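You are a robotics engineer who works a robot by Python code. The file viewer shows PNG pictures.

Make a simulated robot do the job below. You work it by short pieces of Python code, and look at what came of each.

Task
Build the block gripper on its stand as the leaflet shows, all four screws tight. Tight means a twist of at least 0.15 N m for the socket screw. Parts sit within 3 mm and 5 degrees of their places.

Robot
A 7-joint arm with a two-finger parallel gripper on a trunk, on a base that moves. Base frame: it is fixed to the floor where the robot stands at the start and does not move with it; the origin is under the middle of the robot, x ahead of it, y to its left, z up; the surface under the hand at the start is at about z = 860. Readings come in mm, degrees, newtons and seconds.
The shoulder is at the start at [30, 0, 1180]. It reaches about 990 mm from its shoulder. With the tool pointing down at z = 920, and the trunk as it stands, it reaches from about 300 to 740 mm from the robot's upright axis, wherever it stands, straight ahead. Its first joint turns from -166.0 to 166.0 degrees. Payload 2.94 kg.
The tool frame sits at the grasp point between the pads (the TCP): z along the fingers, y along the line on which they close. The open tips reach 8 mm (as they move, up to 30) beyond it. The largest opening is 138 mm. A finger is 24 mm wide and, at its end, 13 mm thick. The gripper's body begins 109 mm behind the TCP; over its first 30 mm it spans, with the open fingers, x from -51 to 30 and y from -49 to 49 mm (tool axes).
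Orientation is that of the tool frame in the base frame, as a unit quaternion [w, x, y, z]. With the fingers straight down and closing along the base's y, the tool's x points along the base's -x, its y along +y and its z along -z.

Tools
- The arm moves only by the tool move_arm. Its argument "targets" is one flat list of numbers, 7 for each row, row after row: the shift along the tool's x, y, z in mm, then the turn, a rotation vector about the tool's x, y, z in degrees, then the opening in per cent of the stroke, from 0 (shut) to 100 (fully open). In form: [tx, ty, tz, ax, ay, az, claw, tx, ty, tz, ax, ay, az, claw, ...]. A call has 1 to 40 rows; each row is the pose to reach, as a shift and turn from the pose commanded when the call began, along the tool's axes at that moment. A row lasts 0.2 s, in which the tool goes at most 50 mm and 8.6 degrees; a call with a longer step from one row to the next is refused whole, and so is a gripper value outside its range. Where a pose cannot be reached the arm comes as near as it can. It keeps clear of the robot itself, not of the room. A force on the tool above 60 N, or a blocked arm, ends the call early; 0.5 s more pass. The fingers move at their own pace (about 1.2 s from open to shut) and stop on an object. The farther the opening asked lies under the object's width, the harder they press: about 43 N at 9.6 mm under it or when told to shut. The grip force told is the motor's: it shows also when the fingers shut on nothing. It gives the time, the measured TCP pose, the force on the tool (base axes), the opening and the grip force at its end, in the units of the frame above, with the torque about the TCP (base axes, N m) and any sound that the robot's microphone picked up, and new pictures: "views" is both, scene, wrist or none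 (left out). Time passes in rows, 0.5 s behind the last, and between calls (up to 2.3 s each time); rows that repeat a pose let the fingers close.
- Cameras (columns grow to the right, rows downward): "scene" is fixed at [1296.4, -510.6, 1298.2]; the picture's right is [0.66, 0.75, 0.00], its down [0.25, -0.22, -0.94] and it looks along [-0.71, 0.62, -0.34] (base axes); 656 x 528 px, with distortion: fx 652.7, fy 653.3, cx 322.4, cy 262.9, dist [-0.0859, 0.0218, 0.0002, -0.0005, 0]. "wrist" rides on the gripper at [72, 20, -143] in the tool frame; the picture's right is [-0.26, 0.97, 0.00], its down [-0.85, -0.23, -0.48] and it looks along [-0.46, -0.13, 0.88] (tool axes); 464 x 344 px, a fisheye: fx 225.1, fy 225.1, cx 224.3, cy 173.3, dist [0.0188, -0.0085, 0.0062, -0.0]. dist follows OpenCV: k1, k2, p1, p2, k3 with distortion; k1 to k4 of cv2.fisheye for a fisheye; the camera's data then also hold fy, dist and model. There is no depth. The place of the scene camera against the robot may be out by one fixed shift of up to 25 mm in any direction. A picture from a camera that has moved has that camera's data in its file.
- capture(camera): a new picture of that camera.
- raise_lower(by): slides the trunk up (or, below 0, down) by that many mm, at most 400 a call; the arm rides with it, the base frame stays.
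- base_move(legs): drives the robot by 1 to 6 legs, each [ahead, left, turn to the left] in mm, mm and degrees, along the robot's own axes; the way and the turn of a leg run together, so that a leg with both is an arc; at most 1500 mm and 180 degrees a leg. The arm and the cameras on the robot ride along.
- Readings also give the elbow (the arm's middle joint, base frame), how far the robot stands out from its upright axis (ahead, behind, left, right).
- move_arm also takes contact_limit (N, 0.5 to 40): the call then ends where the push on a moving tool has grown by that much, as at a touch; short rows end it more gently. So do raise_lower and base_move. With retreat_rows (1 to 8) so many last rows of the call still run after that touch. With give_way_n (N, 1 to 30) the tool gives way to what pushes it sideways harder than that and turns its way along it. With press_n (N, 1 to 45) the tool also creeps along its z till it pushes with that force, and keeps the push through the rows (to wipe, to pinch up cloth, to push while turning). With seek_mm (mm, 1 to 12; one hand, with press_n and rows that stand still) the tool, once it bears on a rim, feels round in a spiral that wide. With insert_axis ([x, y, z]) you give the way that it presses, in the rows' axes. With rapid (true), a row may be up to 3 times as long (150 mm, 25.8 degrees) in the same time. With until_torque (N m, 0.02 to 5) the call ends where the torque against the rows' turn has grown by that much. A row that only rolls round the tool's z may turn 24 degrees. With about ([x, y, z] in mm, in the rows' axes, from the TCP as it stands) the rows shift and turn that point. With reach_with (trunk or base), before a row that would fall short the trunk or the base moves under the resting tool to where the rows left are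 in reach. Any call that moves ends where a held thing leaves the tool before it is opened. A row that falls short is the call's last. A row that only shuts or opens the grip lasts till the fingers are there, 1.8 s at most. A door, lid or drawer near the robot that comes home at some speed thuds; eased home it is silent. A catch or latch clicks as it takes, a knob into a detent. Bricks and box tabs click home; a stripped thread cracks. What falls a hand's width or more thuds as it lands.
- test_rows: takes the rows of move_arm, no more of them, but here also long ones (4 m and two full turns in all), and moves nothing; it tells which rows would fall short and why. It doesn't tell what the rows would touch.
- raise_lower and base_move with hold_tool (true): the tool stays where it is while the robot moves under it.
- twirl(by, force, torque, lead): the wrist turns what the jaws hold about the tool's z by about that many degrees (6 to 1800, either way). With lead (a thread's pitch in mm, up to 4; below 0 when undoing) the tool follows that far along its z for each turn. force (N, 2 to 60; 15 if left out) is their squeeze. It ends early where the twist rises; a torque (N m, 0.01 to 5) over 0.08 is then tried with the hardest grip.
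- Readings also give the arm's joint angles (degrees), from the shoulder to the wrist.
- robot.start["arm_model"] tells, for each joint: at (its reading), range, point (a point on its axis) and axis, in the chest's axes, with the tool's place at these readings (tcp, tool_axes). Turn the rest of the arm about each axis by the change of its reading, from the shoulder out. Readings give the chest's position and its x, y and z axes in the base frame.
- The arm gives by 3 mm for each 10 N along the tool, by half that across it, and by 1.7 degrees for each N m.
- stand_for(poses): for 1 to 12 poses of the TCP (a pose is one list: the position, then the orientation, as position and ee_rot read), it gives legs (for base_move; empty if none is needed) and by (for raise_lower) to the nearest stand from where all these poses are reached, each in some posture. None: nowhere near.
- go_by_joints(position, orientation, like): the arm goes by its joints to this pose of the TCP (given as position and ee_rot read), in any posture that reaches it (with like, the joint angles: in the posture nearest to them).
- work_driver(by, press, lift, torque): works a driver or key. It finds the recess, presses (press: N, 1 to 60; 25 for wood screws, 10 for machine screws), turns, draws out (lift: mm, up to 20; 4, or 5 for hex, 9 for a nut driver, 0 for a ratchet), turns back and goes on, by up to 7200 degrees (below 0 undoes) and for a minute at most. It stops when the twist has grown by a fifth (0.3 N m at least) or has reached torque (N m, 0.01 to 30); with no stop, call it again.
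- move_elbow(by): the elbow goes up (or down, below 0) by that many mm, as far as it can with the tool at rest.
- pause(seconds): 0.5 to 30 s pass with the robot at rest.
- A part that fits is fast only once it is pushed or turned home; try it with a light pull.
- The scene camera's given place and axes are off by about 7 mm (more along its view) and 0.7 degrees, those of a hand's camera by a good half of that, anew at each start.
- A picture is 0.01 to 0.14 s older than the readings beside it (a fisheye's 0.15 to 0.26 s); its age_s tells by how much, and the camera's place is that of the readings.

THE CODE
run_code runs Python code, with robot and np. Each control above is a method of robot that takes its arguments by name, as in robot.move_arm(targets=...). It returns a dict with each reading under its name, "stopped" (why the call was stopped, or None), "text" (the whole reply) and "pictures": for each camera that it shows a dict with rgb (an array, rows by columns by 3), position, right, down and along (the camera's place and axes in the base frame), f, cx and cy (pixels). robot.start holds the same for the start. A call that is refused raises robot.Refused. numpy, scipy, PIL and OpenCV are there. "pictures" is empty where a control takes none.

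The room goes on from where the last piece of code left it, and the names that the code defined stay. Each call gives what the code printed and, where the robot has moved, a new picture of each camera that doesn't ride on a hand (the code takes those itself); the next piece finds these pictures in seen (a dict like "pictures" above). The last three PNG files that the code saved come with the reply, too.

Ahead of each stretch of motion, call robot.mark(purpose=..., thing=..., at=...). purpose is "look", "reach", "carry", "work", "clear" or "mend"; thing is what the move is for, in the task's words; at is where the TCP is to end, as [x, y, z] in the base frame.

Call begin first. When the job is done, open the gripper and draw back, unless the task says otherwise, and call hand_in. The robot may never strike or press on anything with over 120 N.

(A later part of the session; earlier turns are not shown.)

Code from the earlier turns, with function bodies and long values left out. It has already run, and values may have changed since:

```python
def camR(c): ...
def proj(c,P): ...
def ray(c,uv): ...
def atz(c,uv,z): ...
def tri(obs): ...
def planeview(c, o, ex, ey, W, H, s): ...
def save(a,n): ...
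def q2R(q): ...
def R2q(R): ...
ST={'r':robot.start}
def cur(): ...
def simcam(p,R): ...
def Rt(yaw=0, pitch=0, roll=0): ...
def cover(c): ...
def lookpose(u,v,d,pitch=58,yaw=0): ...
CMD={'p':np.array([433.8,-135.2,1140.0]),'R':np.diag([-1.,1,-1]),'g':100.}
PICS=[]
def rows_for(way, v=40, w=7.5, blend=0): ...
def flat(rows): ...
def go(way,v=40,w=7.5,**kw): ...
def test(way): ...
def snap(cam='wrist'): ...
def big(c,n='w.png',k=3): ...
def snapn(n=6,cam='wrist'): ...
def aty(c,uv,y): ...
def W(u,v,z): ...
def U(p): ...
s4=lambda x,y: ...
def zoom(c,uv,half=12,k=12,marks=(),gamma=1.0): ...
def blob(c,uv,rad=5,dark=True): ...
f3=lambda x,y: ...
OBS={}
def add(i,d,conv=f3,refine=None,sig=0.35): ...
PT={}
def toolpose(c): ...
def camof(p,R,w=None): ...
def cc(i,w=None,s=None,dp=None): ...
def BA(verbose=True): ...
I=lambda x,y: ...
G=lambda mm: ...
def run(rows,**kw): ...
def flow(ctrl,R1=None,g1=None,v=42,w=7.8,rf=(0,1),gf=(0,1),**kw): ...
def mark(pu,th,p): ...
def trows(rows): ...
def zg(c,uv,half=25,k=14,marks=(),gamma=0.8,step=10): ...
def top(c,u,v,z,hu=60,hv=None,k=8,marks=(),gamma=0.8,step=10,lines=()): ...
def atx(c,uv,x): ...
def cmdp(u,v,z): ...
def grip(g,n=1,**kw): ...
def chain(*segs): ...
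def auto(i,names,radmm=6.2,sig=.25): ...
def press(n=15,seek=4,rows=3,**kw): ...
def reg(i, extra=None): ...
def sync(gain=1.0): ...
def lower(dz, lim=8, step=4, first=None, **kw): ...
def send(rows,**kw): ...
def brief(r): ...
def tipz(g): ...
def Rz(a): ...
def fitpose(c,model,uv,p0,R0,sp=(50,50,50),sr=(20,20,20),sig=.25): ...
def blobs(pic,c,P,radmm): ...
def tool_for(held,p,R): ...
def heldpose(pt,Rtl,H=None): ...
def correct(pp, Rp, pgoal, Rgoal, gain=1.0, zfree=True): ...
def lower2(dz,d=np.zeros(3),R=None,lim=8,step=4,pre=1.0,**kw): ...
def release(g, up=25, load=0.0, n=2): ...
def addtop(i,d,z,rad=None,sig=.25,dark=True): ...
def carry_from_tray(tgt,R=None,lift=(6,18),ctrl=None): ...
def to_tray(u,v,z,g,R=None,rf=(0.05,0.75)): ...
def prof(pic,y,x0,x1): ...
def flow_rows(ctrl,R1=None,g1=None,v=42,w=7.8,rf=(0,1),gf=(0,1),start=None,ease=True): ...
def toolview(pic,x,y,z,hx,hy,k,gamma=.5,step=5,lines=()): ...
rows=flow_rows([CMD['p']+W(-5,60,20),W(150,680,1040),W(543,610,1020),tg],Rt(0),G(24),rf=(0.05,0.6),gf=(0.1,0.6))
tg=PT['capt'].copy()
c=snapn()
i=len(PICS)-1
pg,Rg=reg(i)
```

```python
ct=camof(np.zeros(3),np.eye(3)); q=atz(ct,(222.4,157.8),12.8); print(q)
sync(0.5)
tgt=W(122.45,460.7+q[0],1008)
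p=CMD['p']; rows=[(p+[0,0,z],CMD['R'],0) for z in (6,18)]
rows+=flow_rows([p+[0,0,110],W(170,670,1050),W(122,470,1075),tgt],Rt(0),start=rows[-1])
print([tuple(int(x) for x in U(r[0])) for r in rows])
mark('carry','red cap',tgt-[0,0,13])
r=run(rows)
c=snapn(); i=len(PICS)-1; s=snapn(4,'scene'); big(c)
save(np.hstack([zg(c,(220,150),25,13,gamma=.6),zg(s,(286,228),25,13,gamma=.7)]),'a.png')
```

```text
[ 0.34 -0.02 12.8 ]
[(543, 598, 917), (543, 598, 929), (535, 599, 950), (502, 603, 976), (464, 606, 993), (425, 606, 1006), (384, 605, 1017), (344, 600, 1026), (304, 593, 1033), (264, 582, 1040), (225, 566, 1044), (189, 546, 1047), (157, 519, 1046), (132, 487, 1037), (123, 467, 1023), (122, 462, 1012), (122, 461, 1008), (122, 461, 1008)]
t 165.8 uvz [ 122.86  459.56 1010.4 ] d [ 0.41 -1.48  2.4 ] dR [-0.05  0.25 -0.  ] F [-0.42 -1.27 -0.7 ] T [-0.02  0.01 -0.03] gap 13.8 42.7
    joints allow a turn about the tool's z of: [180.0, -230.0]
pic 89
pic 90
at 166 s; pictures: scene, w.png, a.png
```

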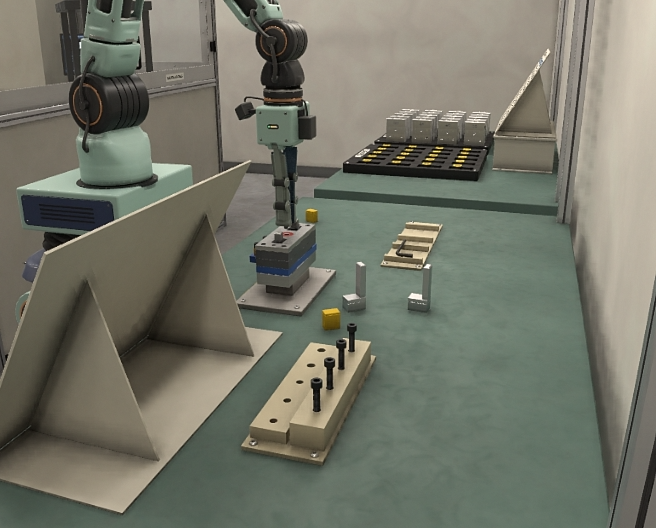

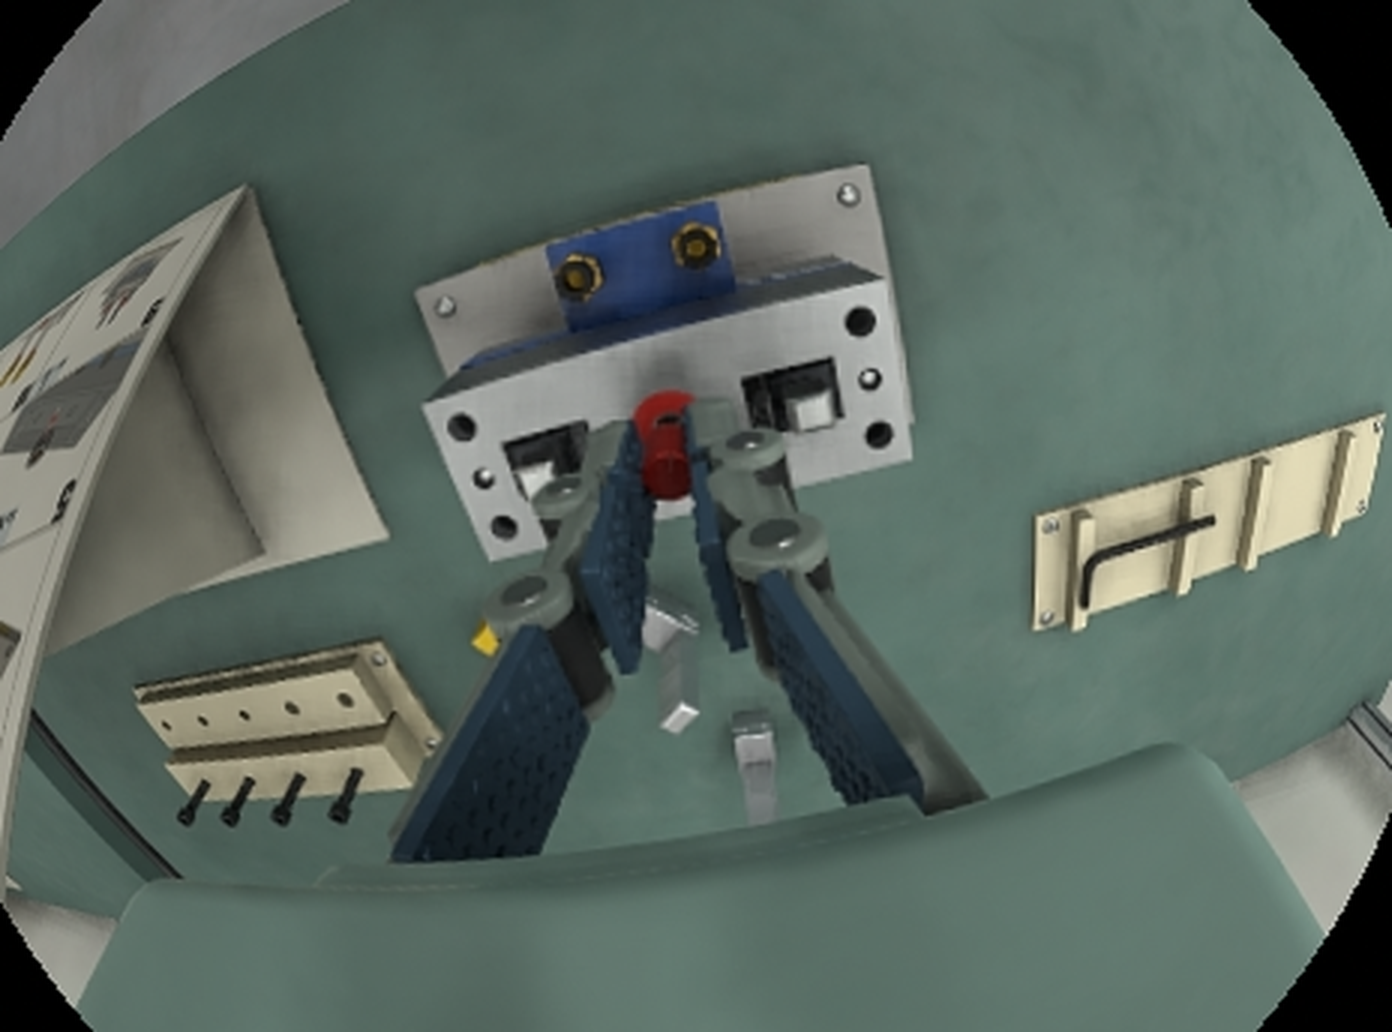

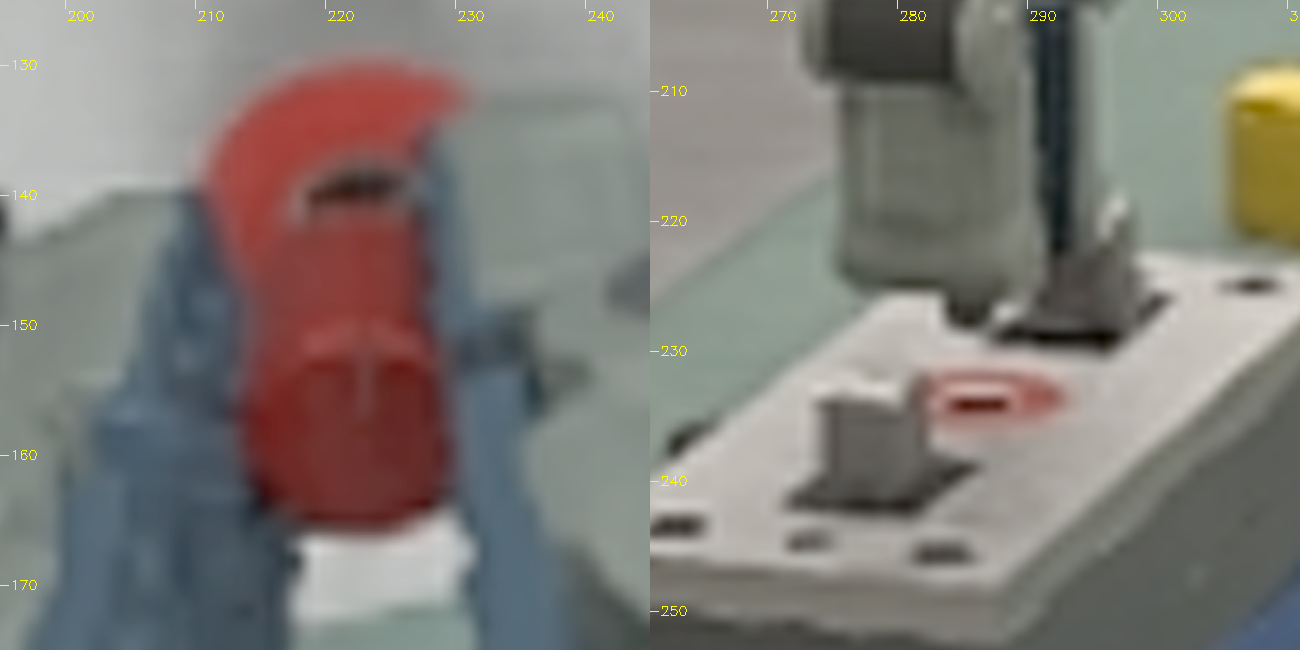

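```python
add(89,dict(CA=(461,427),CB=(503,527),CC=(859,321),CD=(878,434)),refine=6.8,sig=.2)
add(89,dict(FL=(848,194),FR=(445,306),kFR=(1050,526),kBR=(1047,618),e1=(247,184),e2=(389,539),d1b=(345,700),d2b=(292,708),tFL=(378,659)),sig=.45)
add(90,dict(CD=(307.3,224.9)),conv=I,sig=.3)
BA(False)
for n in ['CA','CB','CC','CD','C0']: print(n,U(PT[n]))
C0=np.mean([PT[n] for n in ('CA','CB','CC','CD')],0); print(U(C0))
p,R=reg(89); st=p+R@[q[0],q[1],38]; print(U(st),proj(cc(90),st),proj(cc(90),C0))
```

```text
w [-5.71 -0.17  4.15  0.06  0.09  0.19] sd [0.24 0.21 0.38 0.04 0.05 0.04]
s [ 10.07 -19.1   -0.34  -0.3   -0.02  -0.25]
CA [183.72 442.68 962.04]
CB [183.81 478.82 961.76]
CC [ 61.85 442.8  962.38]
CD [ 61.84 478.85 962.19]
C0 [122.54 460.64 961.61]
[122.81 460.79 962.09]
reg 89 dp [-0.17  0.94  0.01  0.06  0.04 -0.01] rms 0.14 tool [ 123.07  459.86 1010.9 ] minus cmd [ 0.62 -1.18  2.9 ] rot [-0.1   0.37 -0.06] rot abs [-0.1   0.37 -0.06]
[122.85 459.45 972.9 ] [285.36 227.55] [286.24 233.61]
at 166 s; pictures: none, as the robot has not moved
```

```python
import inspect
print(U(CMD['p']), CMD['g'], U(cur()[0]))
p=CMD['p']+W(-0.15,1.2,0)
mark('work','red cap',p+np.array([0,0,-16]))
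r=send([(p,CMD['R'],0)]*10,press_n=12)
print(r['text'])
print(U(cur()[0]))
```

```text
[ 122.45  461.04 1008.  ] 0.0 [ 122.86  459.56 1010.4 ]
t 168.0 uvz [123.43 461.67 995.3 ] d [ 1.13 -0.57  0.  ] dR [ 0.2   0.3  -0.11] F [ 0.6  -0.95 10.7 ] T [-0.02  0.04 -0.01] gap 13.8 42.5
    mean force: [-0.69, -0.52, 7.06] / joints allow a turn about the tool's z of: [240.0, -230.0] / heard: snap
clock: 168.0
position: [458.8, 133.7, 995.3]
ee_rot: [0.001, -0.268, 0.963, 0.003]
force: [-0.5, -1.0, 10.7]
mean force: [-0.69, -0.52, 7.06]
torque: [0.02, 0.04, -0.01]
finger_gap: 13.8
grip_force: 42.5
joint angles: [11.3, 12.2, 8.2, 130.9, -2.2, 37.0, -1.4]
elbow: [252.3, 12.8, 1525.8]
joints allow a turn about the tool's z of: [240.0, -230.0]
trunk travel left (down, up): [-401.0, 53.0]
robot x, y, heading: [126.5, -45.2, 31.1]
stands out: [427.0, 283.0, 283.0, 283.0]
chest position: [127.1, -44.0, 1180.8]
chest axes: [[0.8548, 0.519, 0.0008], [-0.519, 0.8548, 0.0], [-0.0007, -0.0004, 1.0]]
heard: snap
[123.43 461.67 995.3 ]
at 168 s; pictures: scene
```

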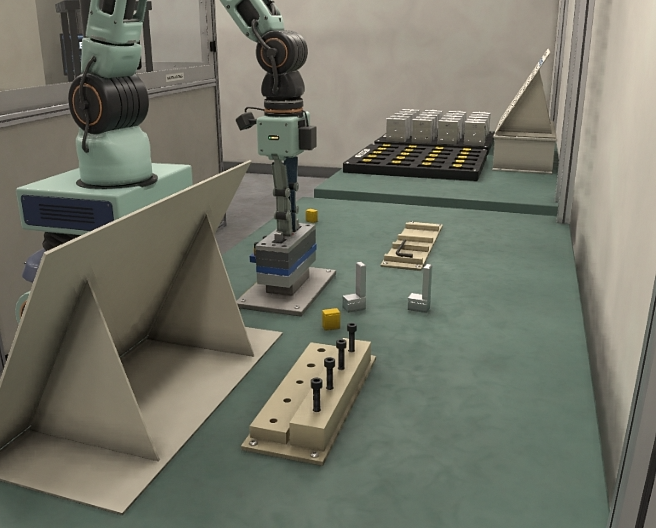

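```python
mark('clear','red cap',CMD['p']+[0,0,30])
r=run(release(G(23),30,10))
mark('reach','socket screw 1',W(378.2,645.8,951.5))
r=to_tray(378.2,645.8,968,23)
c=snapn(); i=len(PICS)-1; print(i)
save(big(c),'w.png')
```

```text
t 169.4 uvz [ 123.33  462.08 1022.4 ] d [ 1.03 -0.16 -2.9 ] dR [0.12 0.44 0.11] F [-0.46 -0.19 -0.5 ] T [ 0.01 -0.01  0.02] gap 23.1 0.1
    joints allow a turn about the tool's z of: [180.0, -230.0]
[(125, 477, 1039), (139, 512, 1047), (161, 545, 1047), (187, 574, 1045), (217, 599, 1040), (250, 619, 1035), (286, 634, 1027), (322, 644, 1017), (357, 648, 1000), (374, 647, 983), (377, 646, 972), (378, 645, 968), (378, 645, 968)]
t 172.3 uvz [378.69 644.79 963.1 ] d [ 0.49 -1.01 -4.9 ] dR [-0.27  0.31  0.11] F [-0.74 -0.25 -0.3 ] T [-0.02  0.03 -0.01] gap 23.1 0.2
    joints allow a turn about the tool's z of: [230.0, -170.0]
pic 91
91
Traceback (most recent call last):
  File "code99", line 6, in <module>
    save(big(c),'w.png')
    ~~~~^^^^^^^^^^^^^^^^
  File "code2", line 50, in save
    def save(a,n): Image.fromarray(a).save(n)
                   ~~~~~~~~~~~~~~~^^^
AttributeError: 'NoneType' object has no attribute '__array_interface__'
at 172 s; pictures: scene, w.png
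```

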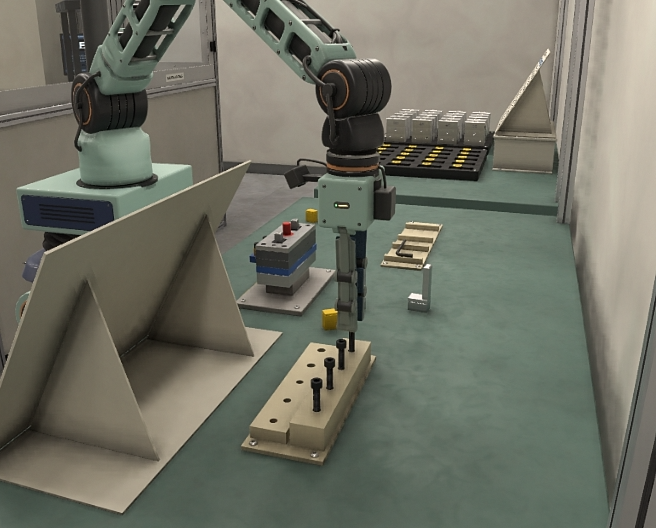

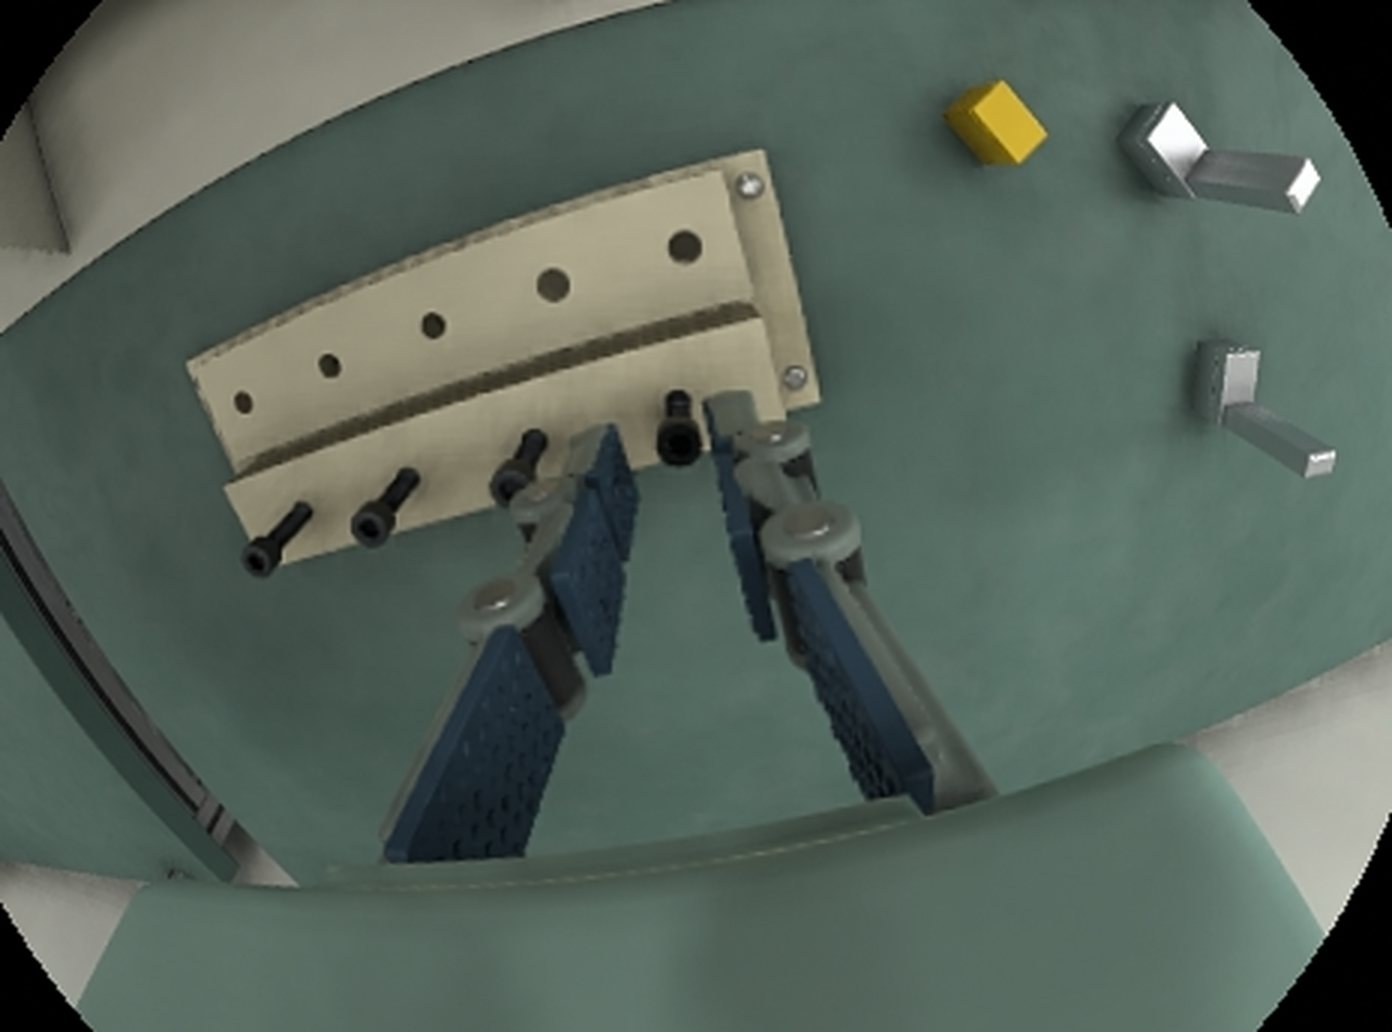

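```python
i=91
auto(i,['d1b','d2b'],radmm=5.5)
p,R=reg(i)
a=top(i,378.2,645.8,930.8,16,16,k=20,marks=[(378.2,645.8,6.5),tuple(U(p)[:2])],gamma=0.45,step=5)
b=zg(PICS[i],f3(678,430),20,16,gamma=0.45)
save(np.hstack([a,b]),'a.png')
```

```text
d1b [ 1.3 -1.1] d2b [ 1.2 -1.2] 
reg 91 dp [ 1.31 -0.76  0.15 -0.03 -0.03  0.03] rms 0.07 tool [380.61 645.02 963.38] minus cmd [ 2.41 -0.78 -4.62] rot [-0.18  0.24  0.02] rot abs [-0.18  0.24  0.02]
at 172 s; pictures: a.png
```

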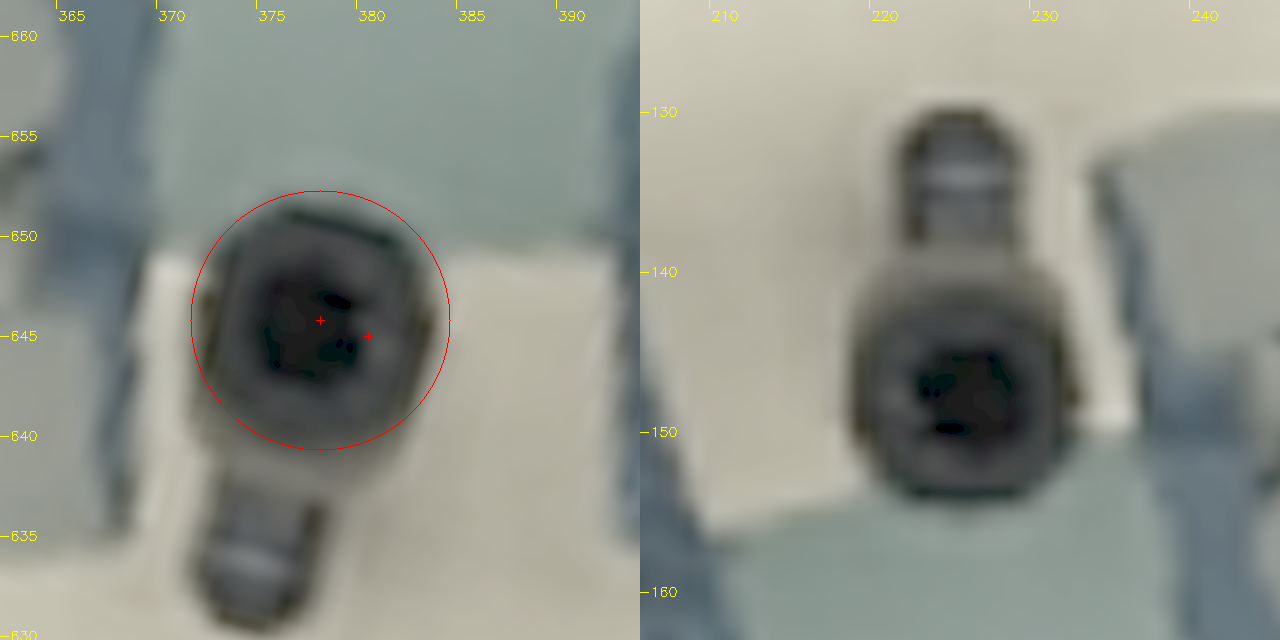

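```python
sync(0.9)
tg=W(377.9,645.7,951.8); R=Rt(0)
r=run(flow_rows([tg],R,G(22),v=12,ease=False)+[(tg,R,G(22)),(tg,R,0)])
c=snapn(); i=len(PICS)-1
auto(i,['d1b','d2b'],radmm=5.5); p,R_=reg(i)
a=top(i,378.2,645.8,930.8,16,16,k=20,marks=[(377.9,645.6,6.),tuple(U(p)[:2])],gamma=0.45,step=5)
b=zg(PICS[i],proj(cc(i),W(378,645.7,920)),20,16,gamma=0.45)
save(np.hstack([a,b]),'a.png')
```

```text
t 173.8 uvz [376.89 645.29 953.4 ] d [-1.01 -0.41  1.6 ] dR [-0.11  0.03  0.11] F [-0.32  1.01  0.2 ] T [-0.02  0.   -0.03] gap 13.2 42.6
    mean force: [-0.16, 0.08, -0.25] / joints allow a turn about the tool's z of: [230.0, -170.0]
pic 92
d1b [0.1 0.3] d2b [-0.2  0.1] 
reg 92 dp [-0.16  0.01 -0.16  0.    0.    0.01] rms 0.11 tool [376.94 645.74 952.86] minus cmd [-0.96  0.04  1.06] rot [-0.1   0.07  0.04] rot abs [-0.1   0.07  0.04]
at 174 s; pictures: scene, a.png
```

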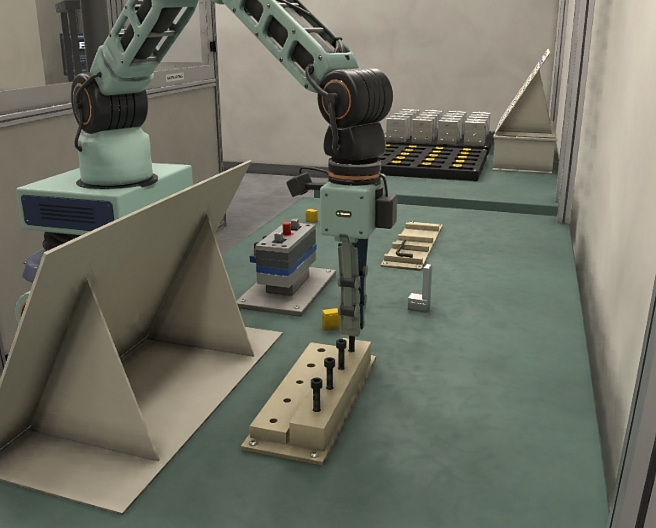

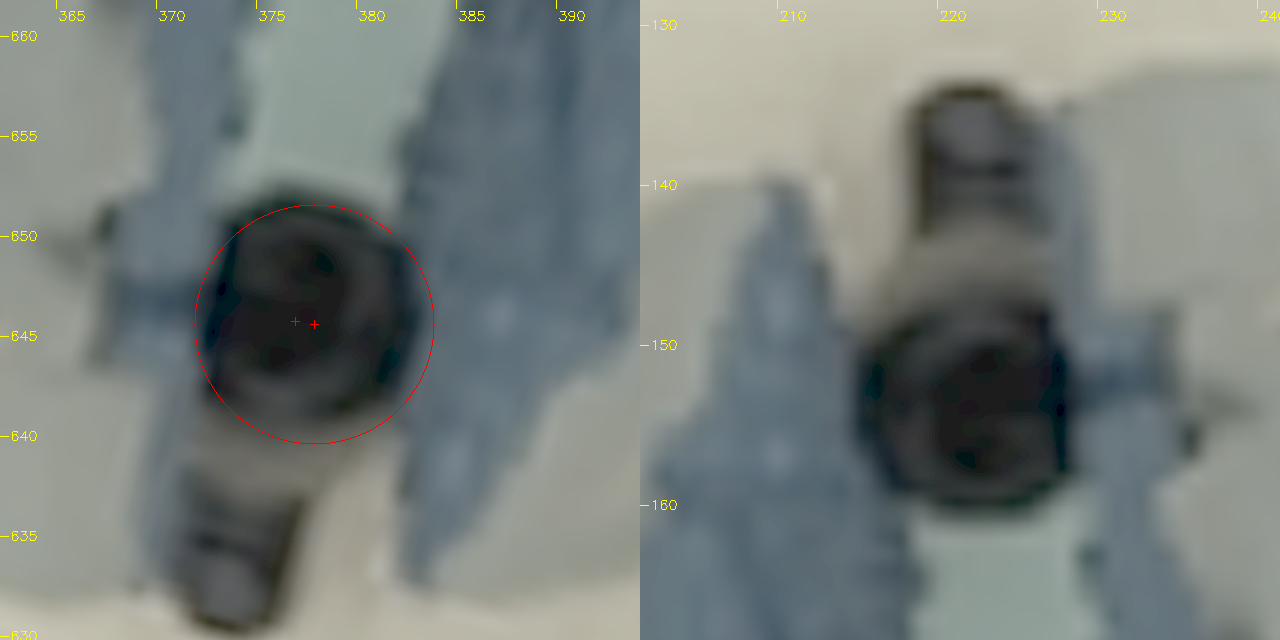

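```python
tgt=W(183.8,478.8,1068)
mark('carry','socket screw 1',W(183.8,478.8,1010))
p0=CMD['p'].copy(); R=Rt(0)
rows=[(p0+[0,0,dz],R,0) for dz in (6,20,40)]
rows+=flow_rows([p0+[0,0,130],W(200,680,1100),W(183.8,490,1110),tgt],R,0,start=rows[-1])
print([tuple(int(x) for x in U(r[0])) for r in rows])
r=run(rows)
c=snapn(); i=len(PICS)-1; big(c)
s=snapn(6,'scene'); j=len(PICS)-1
save(zg(s,proj(cc(j),W(183.8,478.8,990)),45,10),'s.png')
```

```text
[(377, 645, 957), (377, 645, 971), (377, 645, 991), (373, 646, 1012), (350, 647, 1044), (317, 642, 1065), (283, 630, 1079), (250, 609, 1089), (223, 581, 1093), (203, 548, 1094), (189, 511, 1088), (184, 489, 1080), (183, 480, 1072), (183, 478, 1068), (183, 478, 1068)]
t 177.3 uvz [ 181.92  478.49 1068.4 ] d [-1.88 -0.31  0.4 ] dR [ 0.08 -0.14 -0.  ] F [0.16 0.26 0.7 ] T [ 0.02 -0.01  0.04] gap 13.2 43.0
    joints allow a turn about the tool's z of: [180.0, -160.0]
pic 93
pic 94
at 177 s; pictures: scene, w.png, s.png
```

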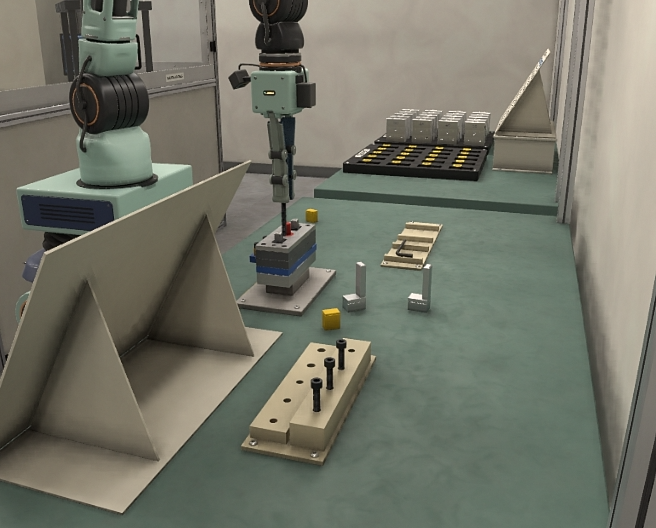

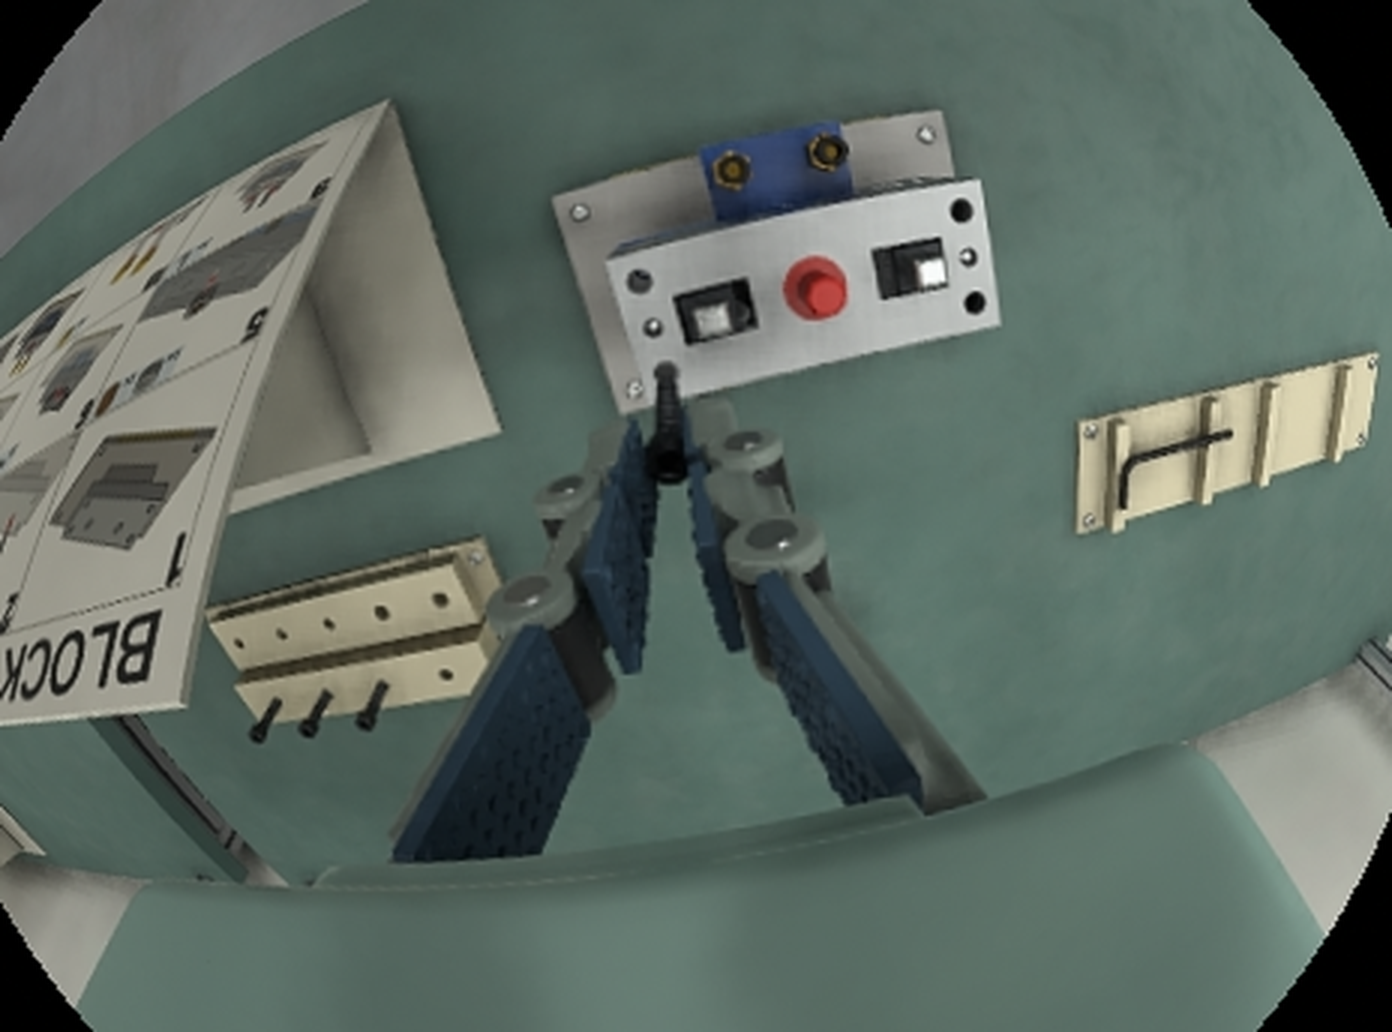

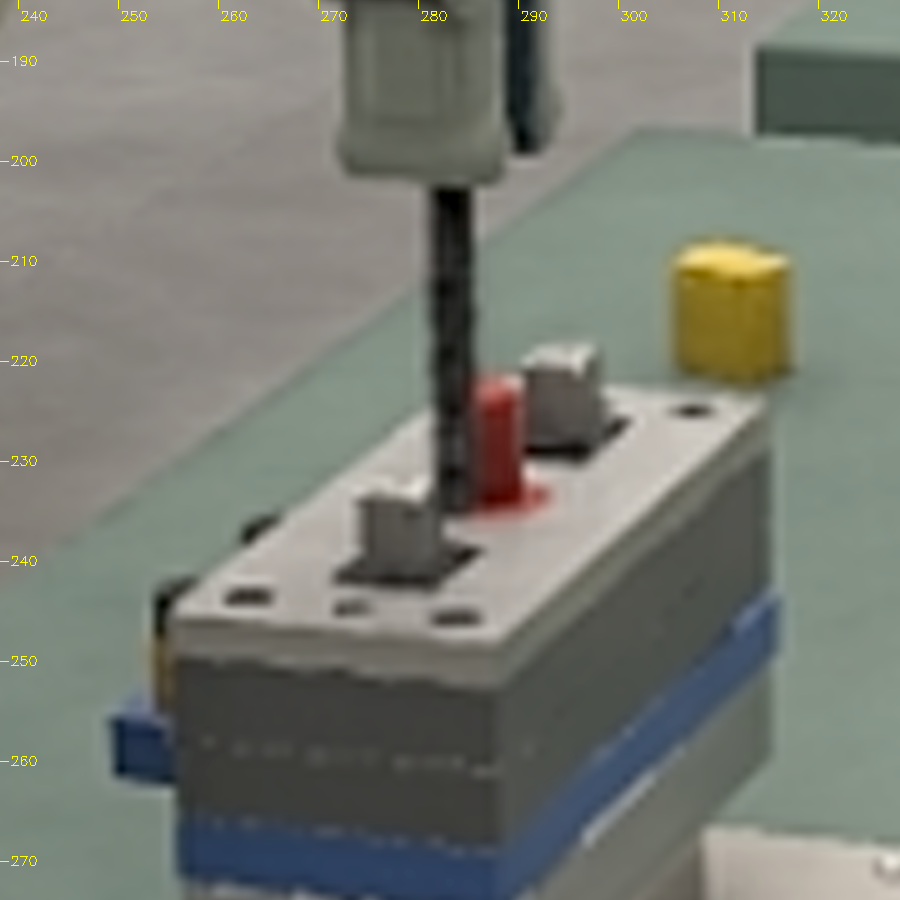

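```python
i,j=93,94
auto(i,['CA','CC','CD'],radmm=5.5); p,R_=reg(i)
cs=cc(j)
for n in ['CA','CB','CD']:
    uv=proj(cs,PT[n]); b=blob(PICS[j],uv,3.2); print(n,uv.round(2),b.round(2))
for L in (83,85,87,89): print(L,proj(cs,p+R_@[0,0,L]).round(2),proj(cc(i),p+R_@[0,0,L]).round(2))
a=zg(PICS[i],proj(cc(i),p+R_@[0,0,60]),20,16,marks=[proj(cc(i),p+R_@[0,0,z]) for z in (22,85)]+[proj(cc(i),PT['CB'])],gamma=0.5)
b=zg(PICS[j],proj(cs,p+R_@[0,0,75]),20,16,marks=[proj(cs,p+R_@[0,0,z]) for z in (30,85)]+[proj(cs,PT['CB'])],gamma=0.6)
save(np.hstack([a,b]),'a.png')
```

```text
CA [-0.2  0.2] CC [-0.1 -0.1] CD [ 0.  -0.2] 
reg 93 dp [-0.02  0.13 -0.18  0.01 -0.   -0.05] rms 0.09 tool [ 181.79  478.9  1068.14] minus cmd [-2.01  0.1   0.14] rot [ 0.08 -0.08 -0.  ] rot abs [ 0.08 -0.08 -0.  ]
CA [263.08 243.28] [262.94 244.82]
CB [283.59 245.44] [283.47 246.81]
CD [307.44 224.73] [307.71 222.06]
83 [283.77 231.42] [223.18 129.88]
85 [283.8 232.6] [223.19 129.31]
87 [283.83 233.78] [223.2  128.74]
89 [283.86 234.95] [223.22 128.19]
at 177 s; pictures: a.png
```

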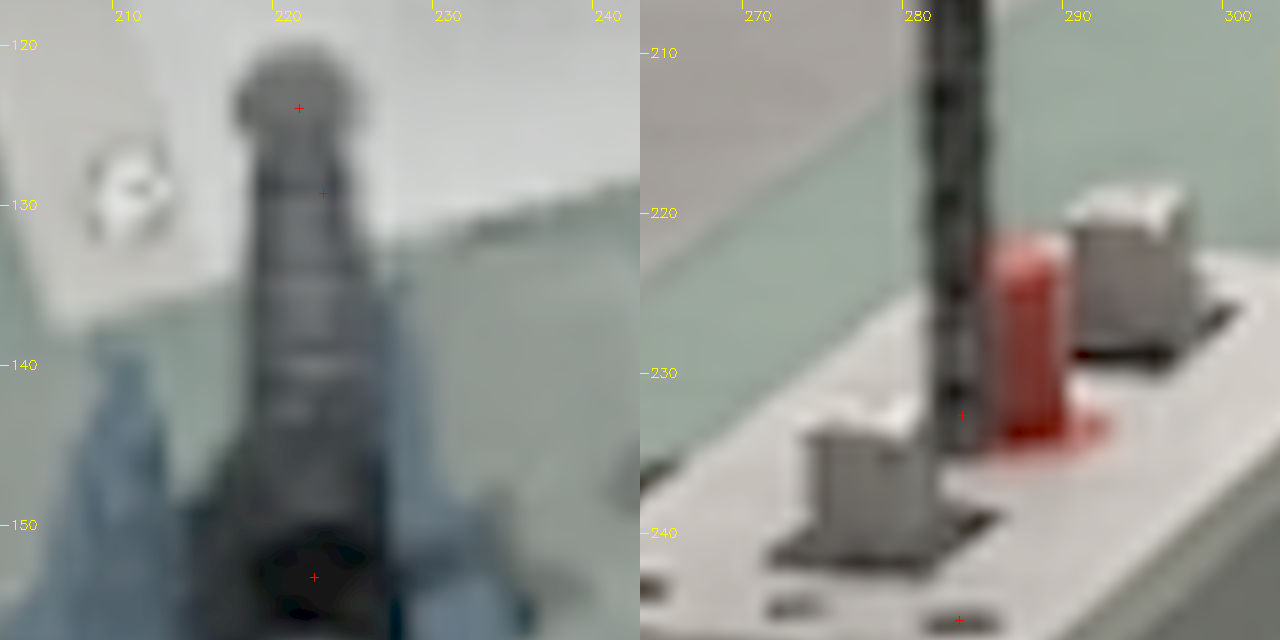

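```python
r=lower2(74,W(0.4,-0.25,0),lim=6,step=5,pre=3)
c=snapn(); i=len(PICS)-1
auto(i,['CA','CC','CD'],radmm=5.5); p,R_=reg(i); big(c)
```

```text
t 181.3 uvz [184.35 478.07 996.6 ] d [ 0.15 -0.48  0.  ] dR [ 0.11 -0.03 -0.  ] F [2.15 1.62 0.1 ] T [ 0.01 -0.06 -0.01] gap 13.2 43.1
    joints allow a turn about the tool's z of: [240.0, -220.0] / stopped in row 16: the force on the tool changed by as much as was asked; the commanded pose now lies on the row's line, as far along as the tool got
pic 95
CA [-0.4 -0.1] CC [ 0.7 -0.5] CD [ 0.8 -0.2] 
reg 95 dp [ 0.32  0.2  -1.12 -0.03 -0.03 -0.05] rms 0.11 tool [184.05 478.14 995.71] minus cmd [-0.15 -0.41 -0.89] rot [ 0.12 -0.08 -0.1 ] rot abs [ 0.12 -0.08 -0.1 ]
at 181 s; pictures: scene, w.png
```

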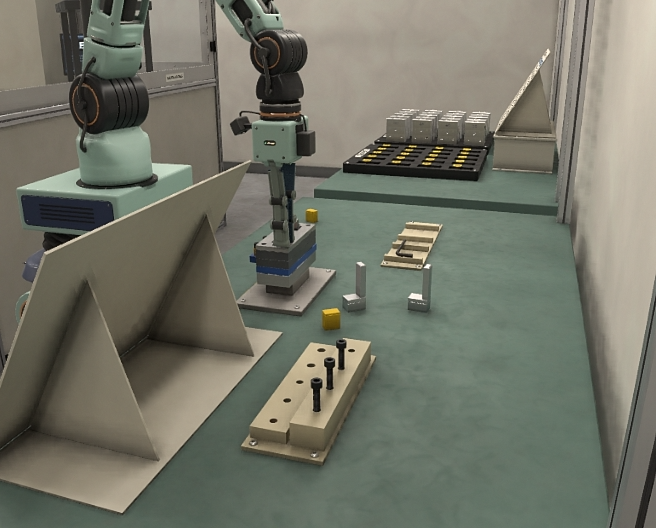

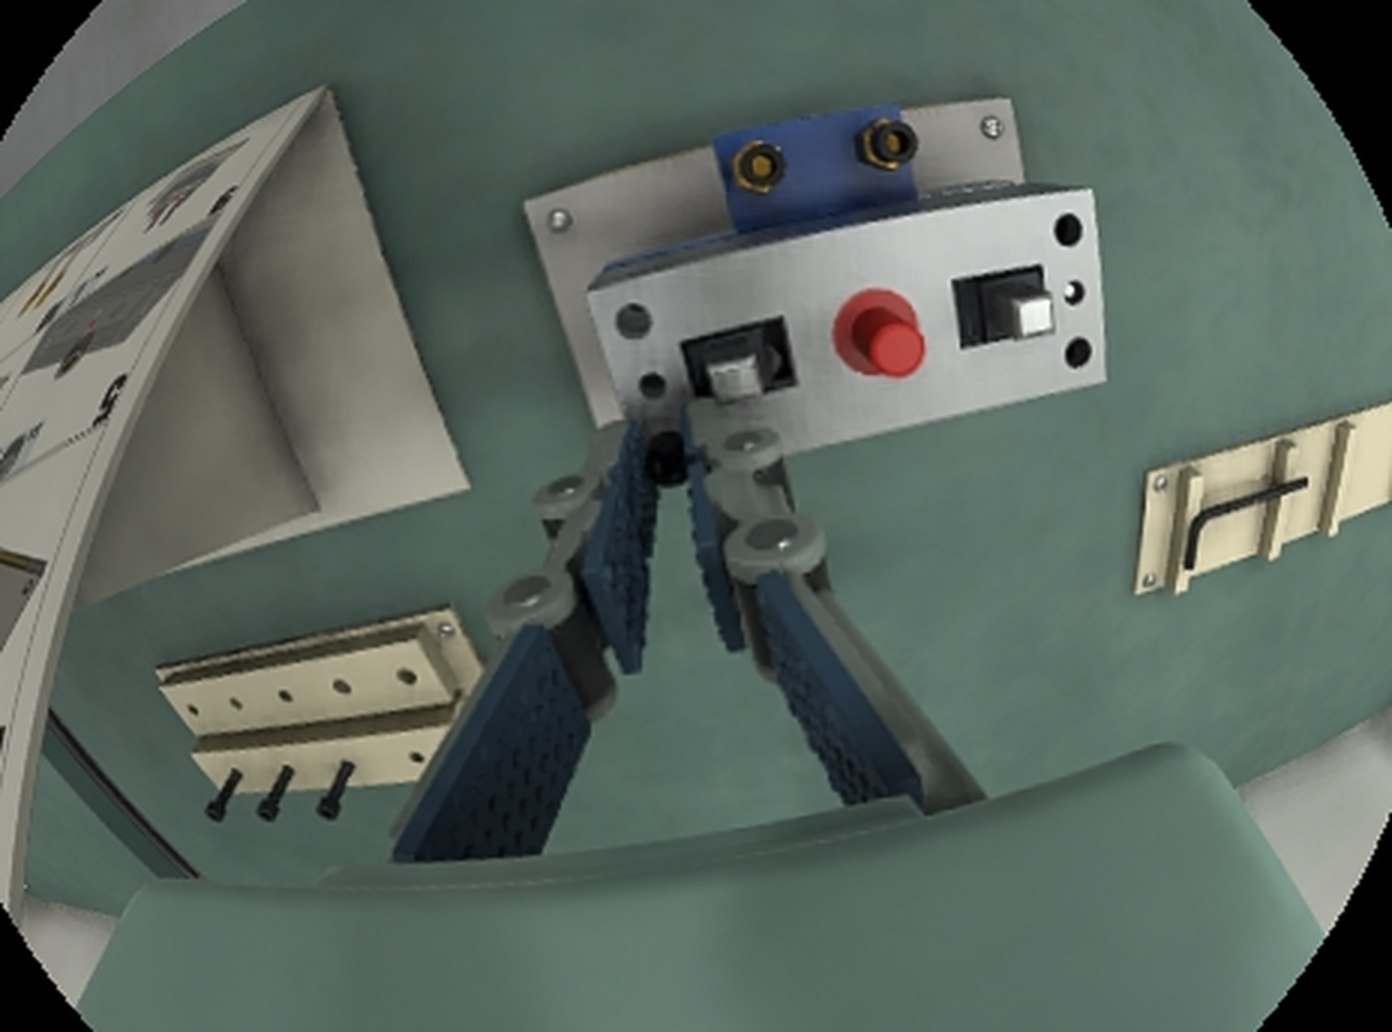

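```python
print(ST['r']['text'])
a=top(95,170,466,976,25,25,k=13,marks=[(183.8,478.8,6.5)],gamma=0.8,step=5)
b=top(93,170,466,976,25,25,k=13,marks=[(183.8,478.8,6.5)],gamma=0.8,step=5)
save(np.hstack([a,b]),'a.png')
a=top(95,80,461,976,25,25,k=13,gamma=0.8,step=5)
b=top(93,80,461,976,25,25,k=13,gamma=0.8,step=5)
save(np.hstack([a,b]),'b.png')
s=snapn(6,'scene'); j=len(PICS)-1
save(zg(s,proj(cc(j),W(183.8,478.8,975)),30,16),'s.png')
```

```text
clock: 181.3
position: [504.4, 90.1, 996.6]
ee_rot: [0.001, -0.269, 0.963, 0.0]
force: [2.5, -1.0, 0.1]
torque: [-0.05, -0.04, -0.01]
finger_gap: 13.2
grip_force: 43.1
joint angles: [16.3, 14.9, 4.3, 126.4, -1.9, 38.6, -10.6]
elbow: [273.1, 4.8, 1519.1]
joints allow a turn about the tool's z of: [240.0, -220.0]
trunk travel left (down, up): [-401.0, 53.0]
robot x, y, heading: [126.5, -45.2, 31.1]
stands out: [444.0, 283.0, 283.0, 283.0]
chest position: [127.4, -43.9, 1180.1]
chest axes: [[0.8548, 0.519, -0.0001], [-0.519, 0.8548, 0.0003], [0.0002, -0.0002, 1.0]]
stopped in row 16: the force on the tool changed by as much as was asked; the commanded pose now lies on the row's line, as far along as the tool got
pic 96
at 181 s; pictures: a.png, b.png, s.png
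```

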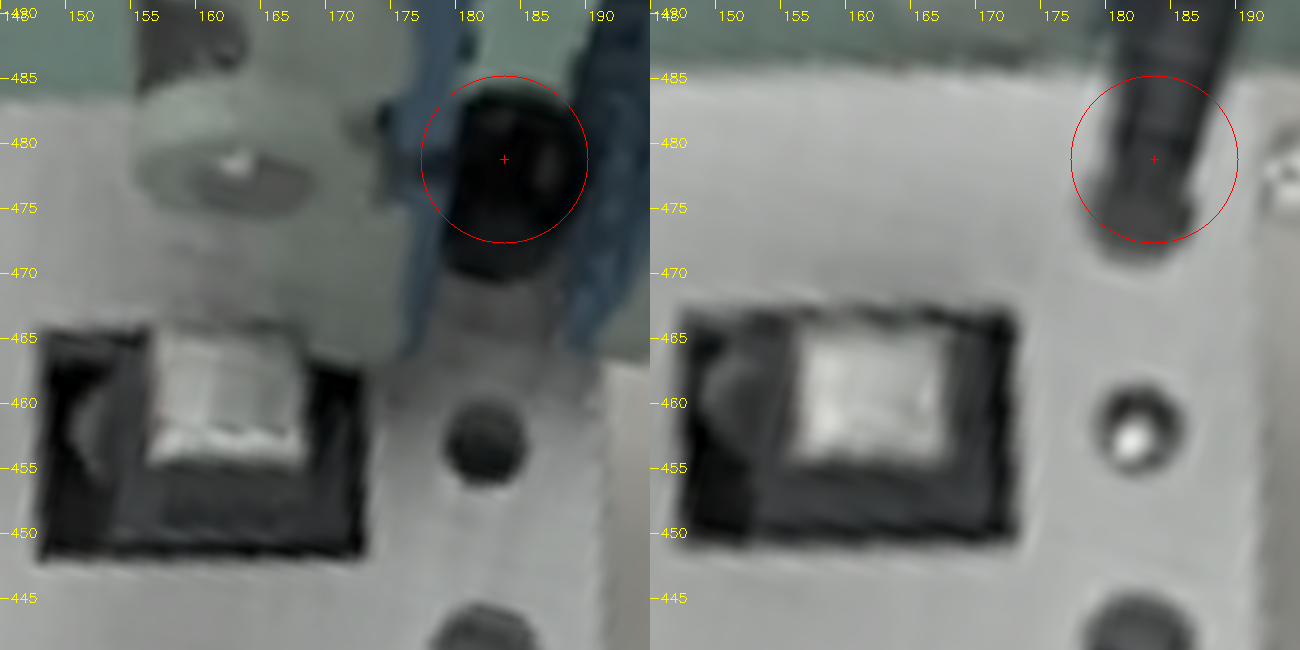

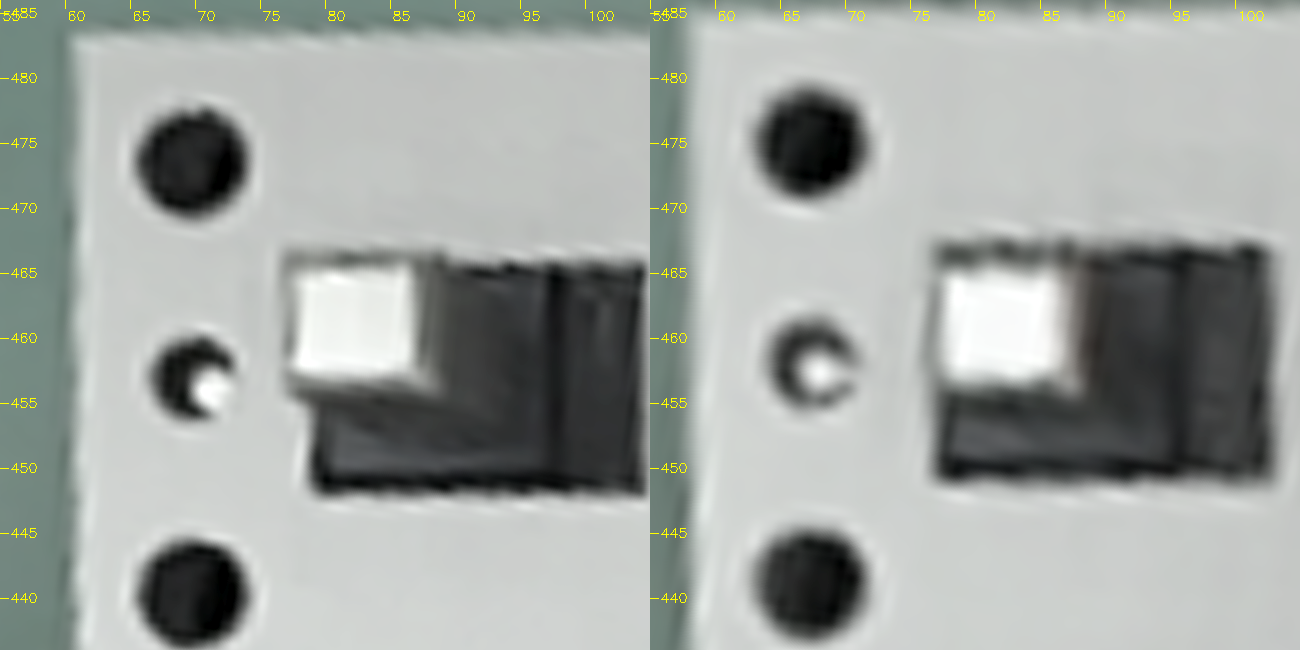

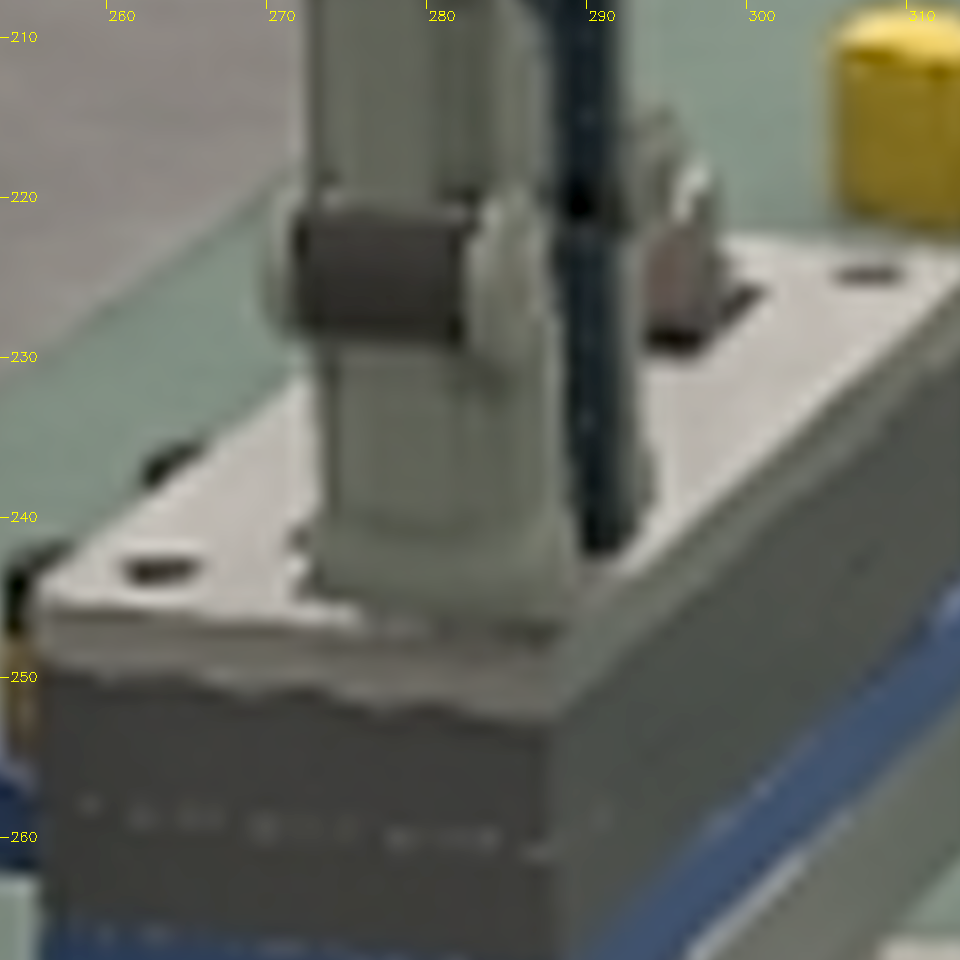

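```python
mark('work','socket screw 1',CMD['p']-[0,0,4])
p=CMD['p']+W(0.1,0.55,0)
R0=CMD['R'].copy()
def yawR(a,R0=None): 
    return Rz(a)@(Rt(0) if R0 is None else R0)
print(np.allclose(yawR(-30),Rt(-30)))
rows=[(p,Rt(0),0)]*2+[(p,Rt(a),0) for a in (-8,-24,-44,-64,-80,-88,-88)]
r=send(rows,press_n=5,until_torque=0.25)
print(r['text'])
c=snapn(); big(c)
```

```text
True
t 183.3 uvz [184.27 478.12 996.3 ] d [-0.03 -0.98  0.  ] dR [ 0.17 -0.3   0.07] F [ 6.49 -1.25  0.1 ] T [-0.06 -0.14  0.01] gap 13.2 42.6
    joints allow a turn about the tool's z of: [150.0, -310.0]
clock: 183.3
position: [504.4, 90.2, 996.3]
ee_rot: [0.003, 0.475, 0.88, 0.0]
force: [2.3, -6.2, 0.1]
torque: [-0.15, -0.02, 0.01]
finger_gap: 13.2
grip_force: 42.6
joint angles: [1.0, 15.3, -12.4, 126.3, 4.8, 38.7, 71.1]
elbow: [269.1, 29.5, 1520.8]
joints allow a turn about the tool's z of: [150.0, -310.0]
trunk travel left (down, up): [-401.0, 53.0]
robot x, y, heading: [126.5, -45.3, 31.1]
stands out: [443.0, 283.0, 283.0, 283.0]
chest position: [127.2, -44.2, 1180.1]
chest axes: [[0.8548, 0.5189, 0.0003], [-0.5189, 0.8548, 0.0004], [0.0, -0.0005, 1.0]]
pic 97
at 183 s; pictures: scene, w.png
```

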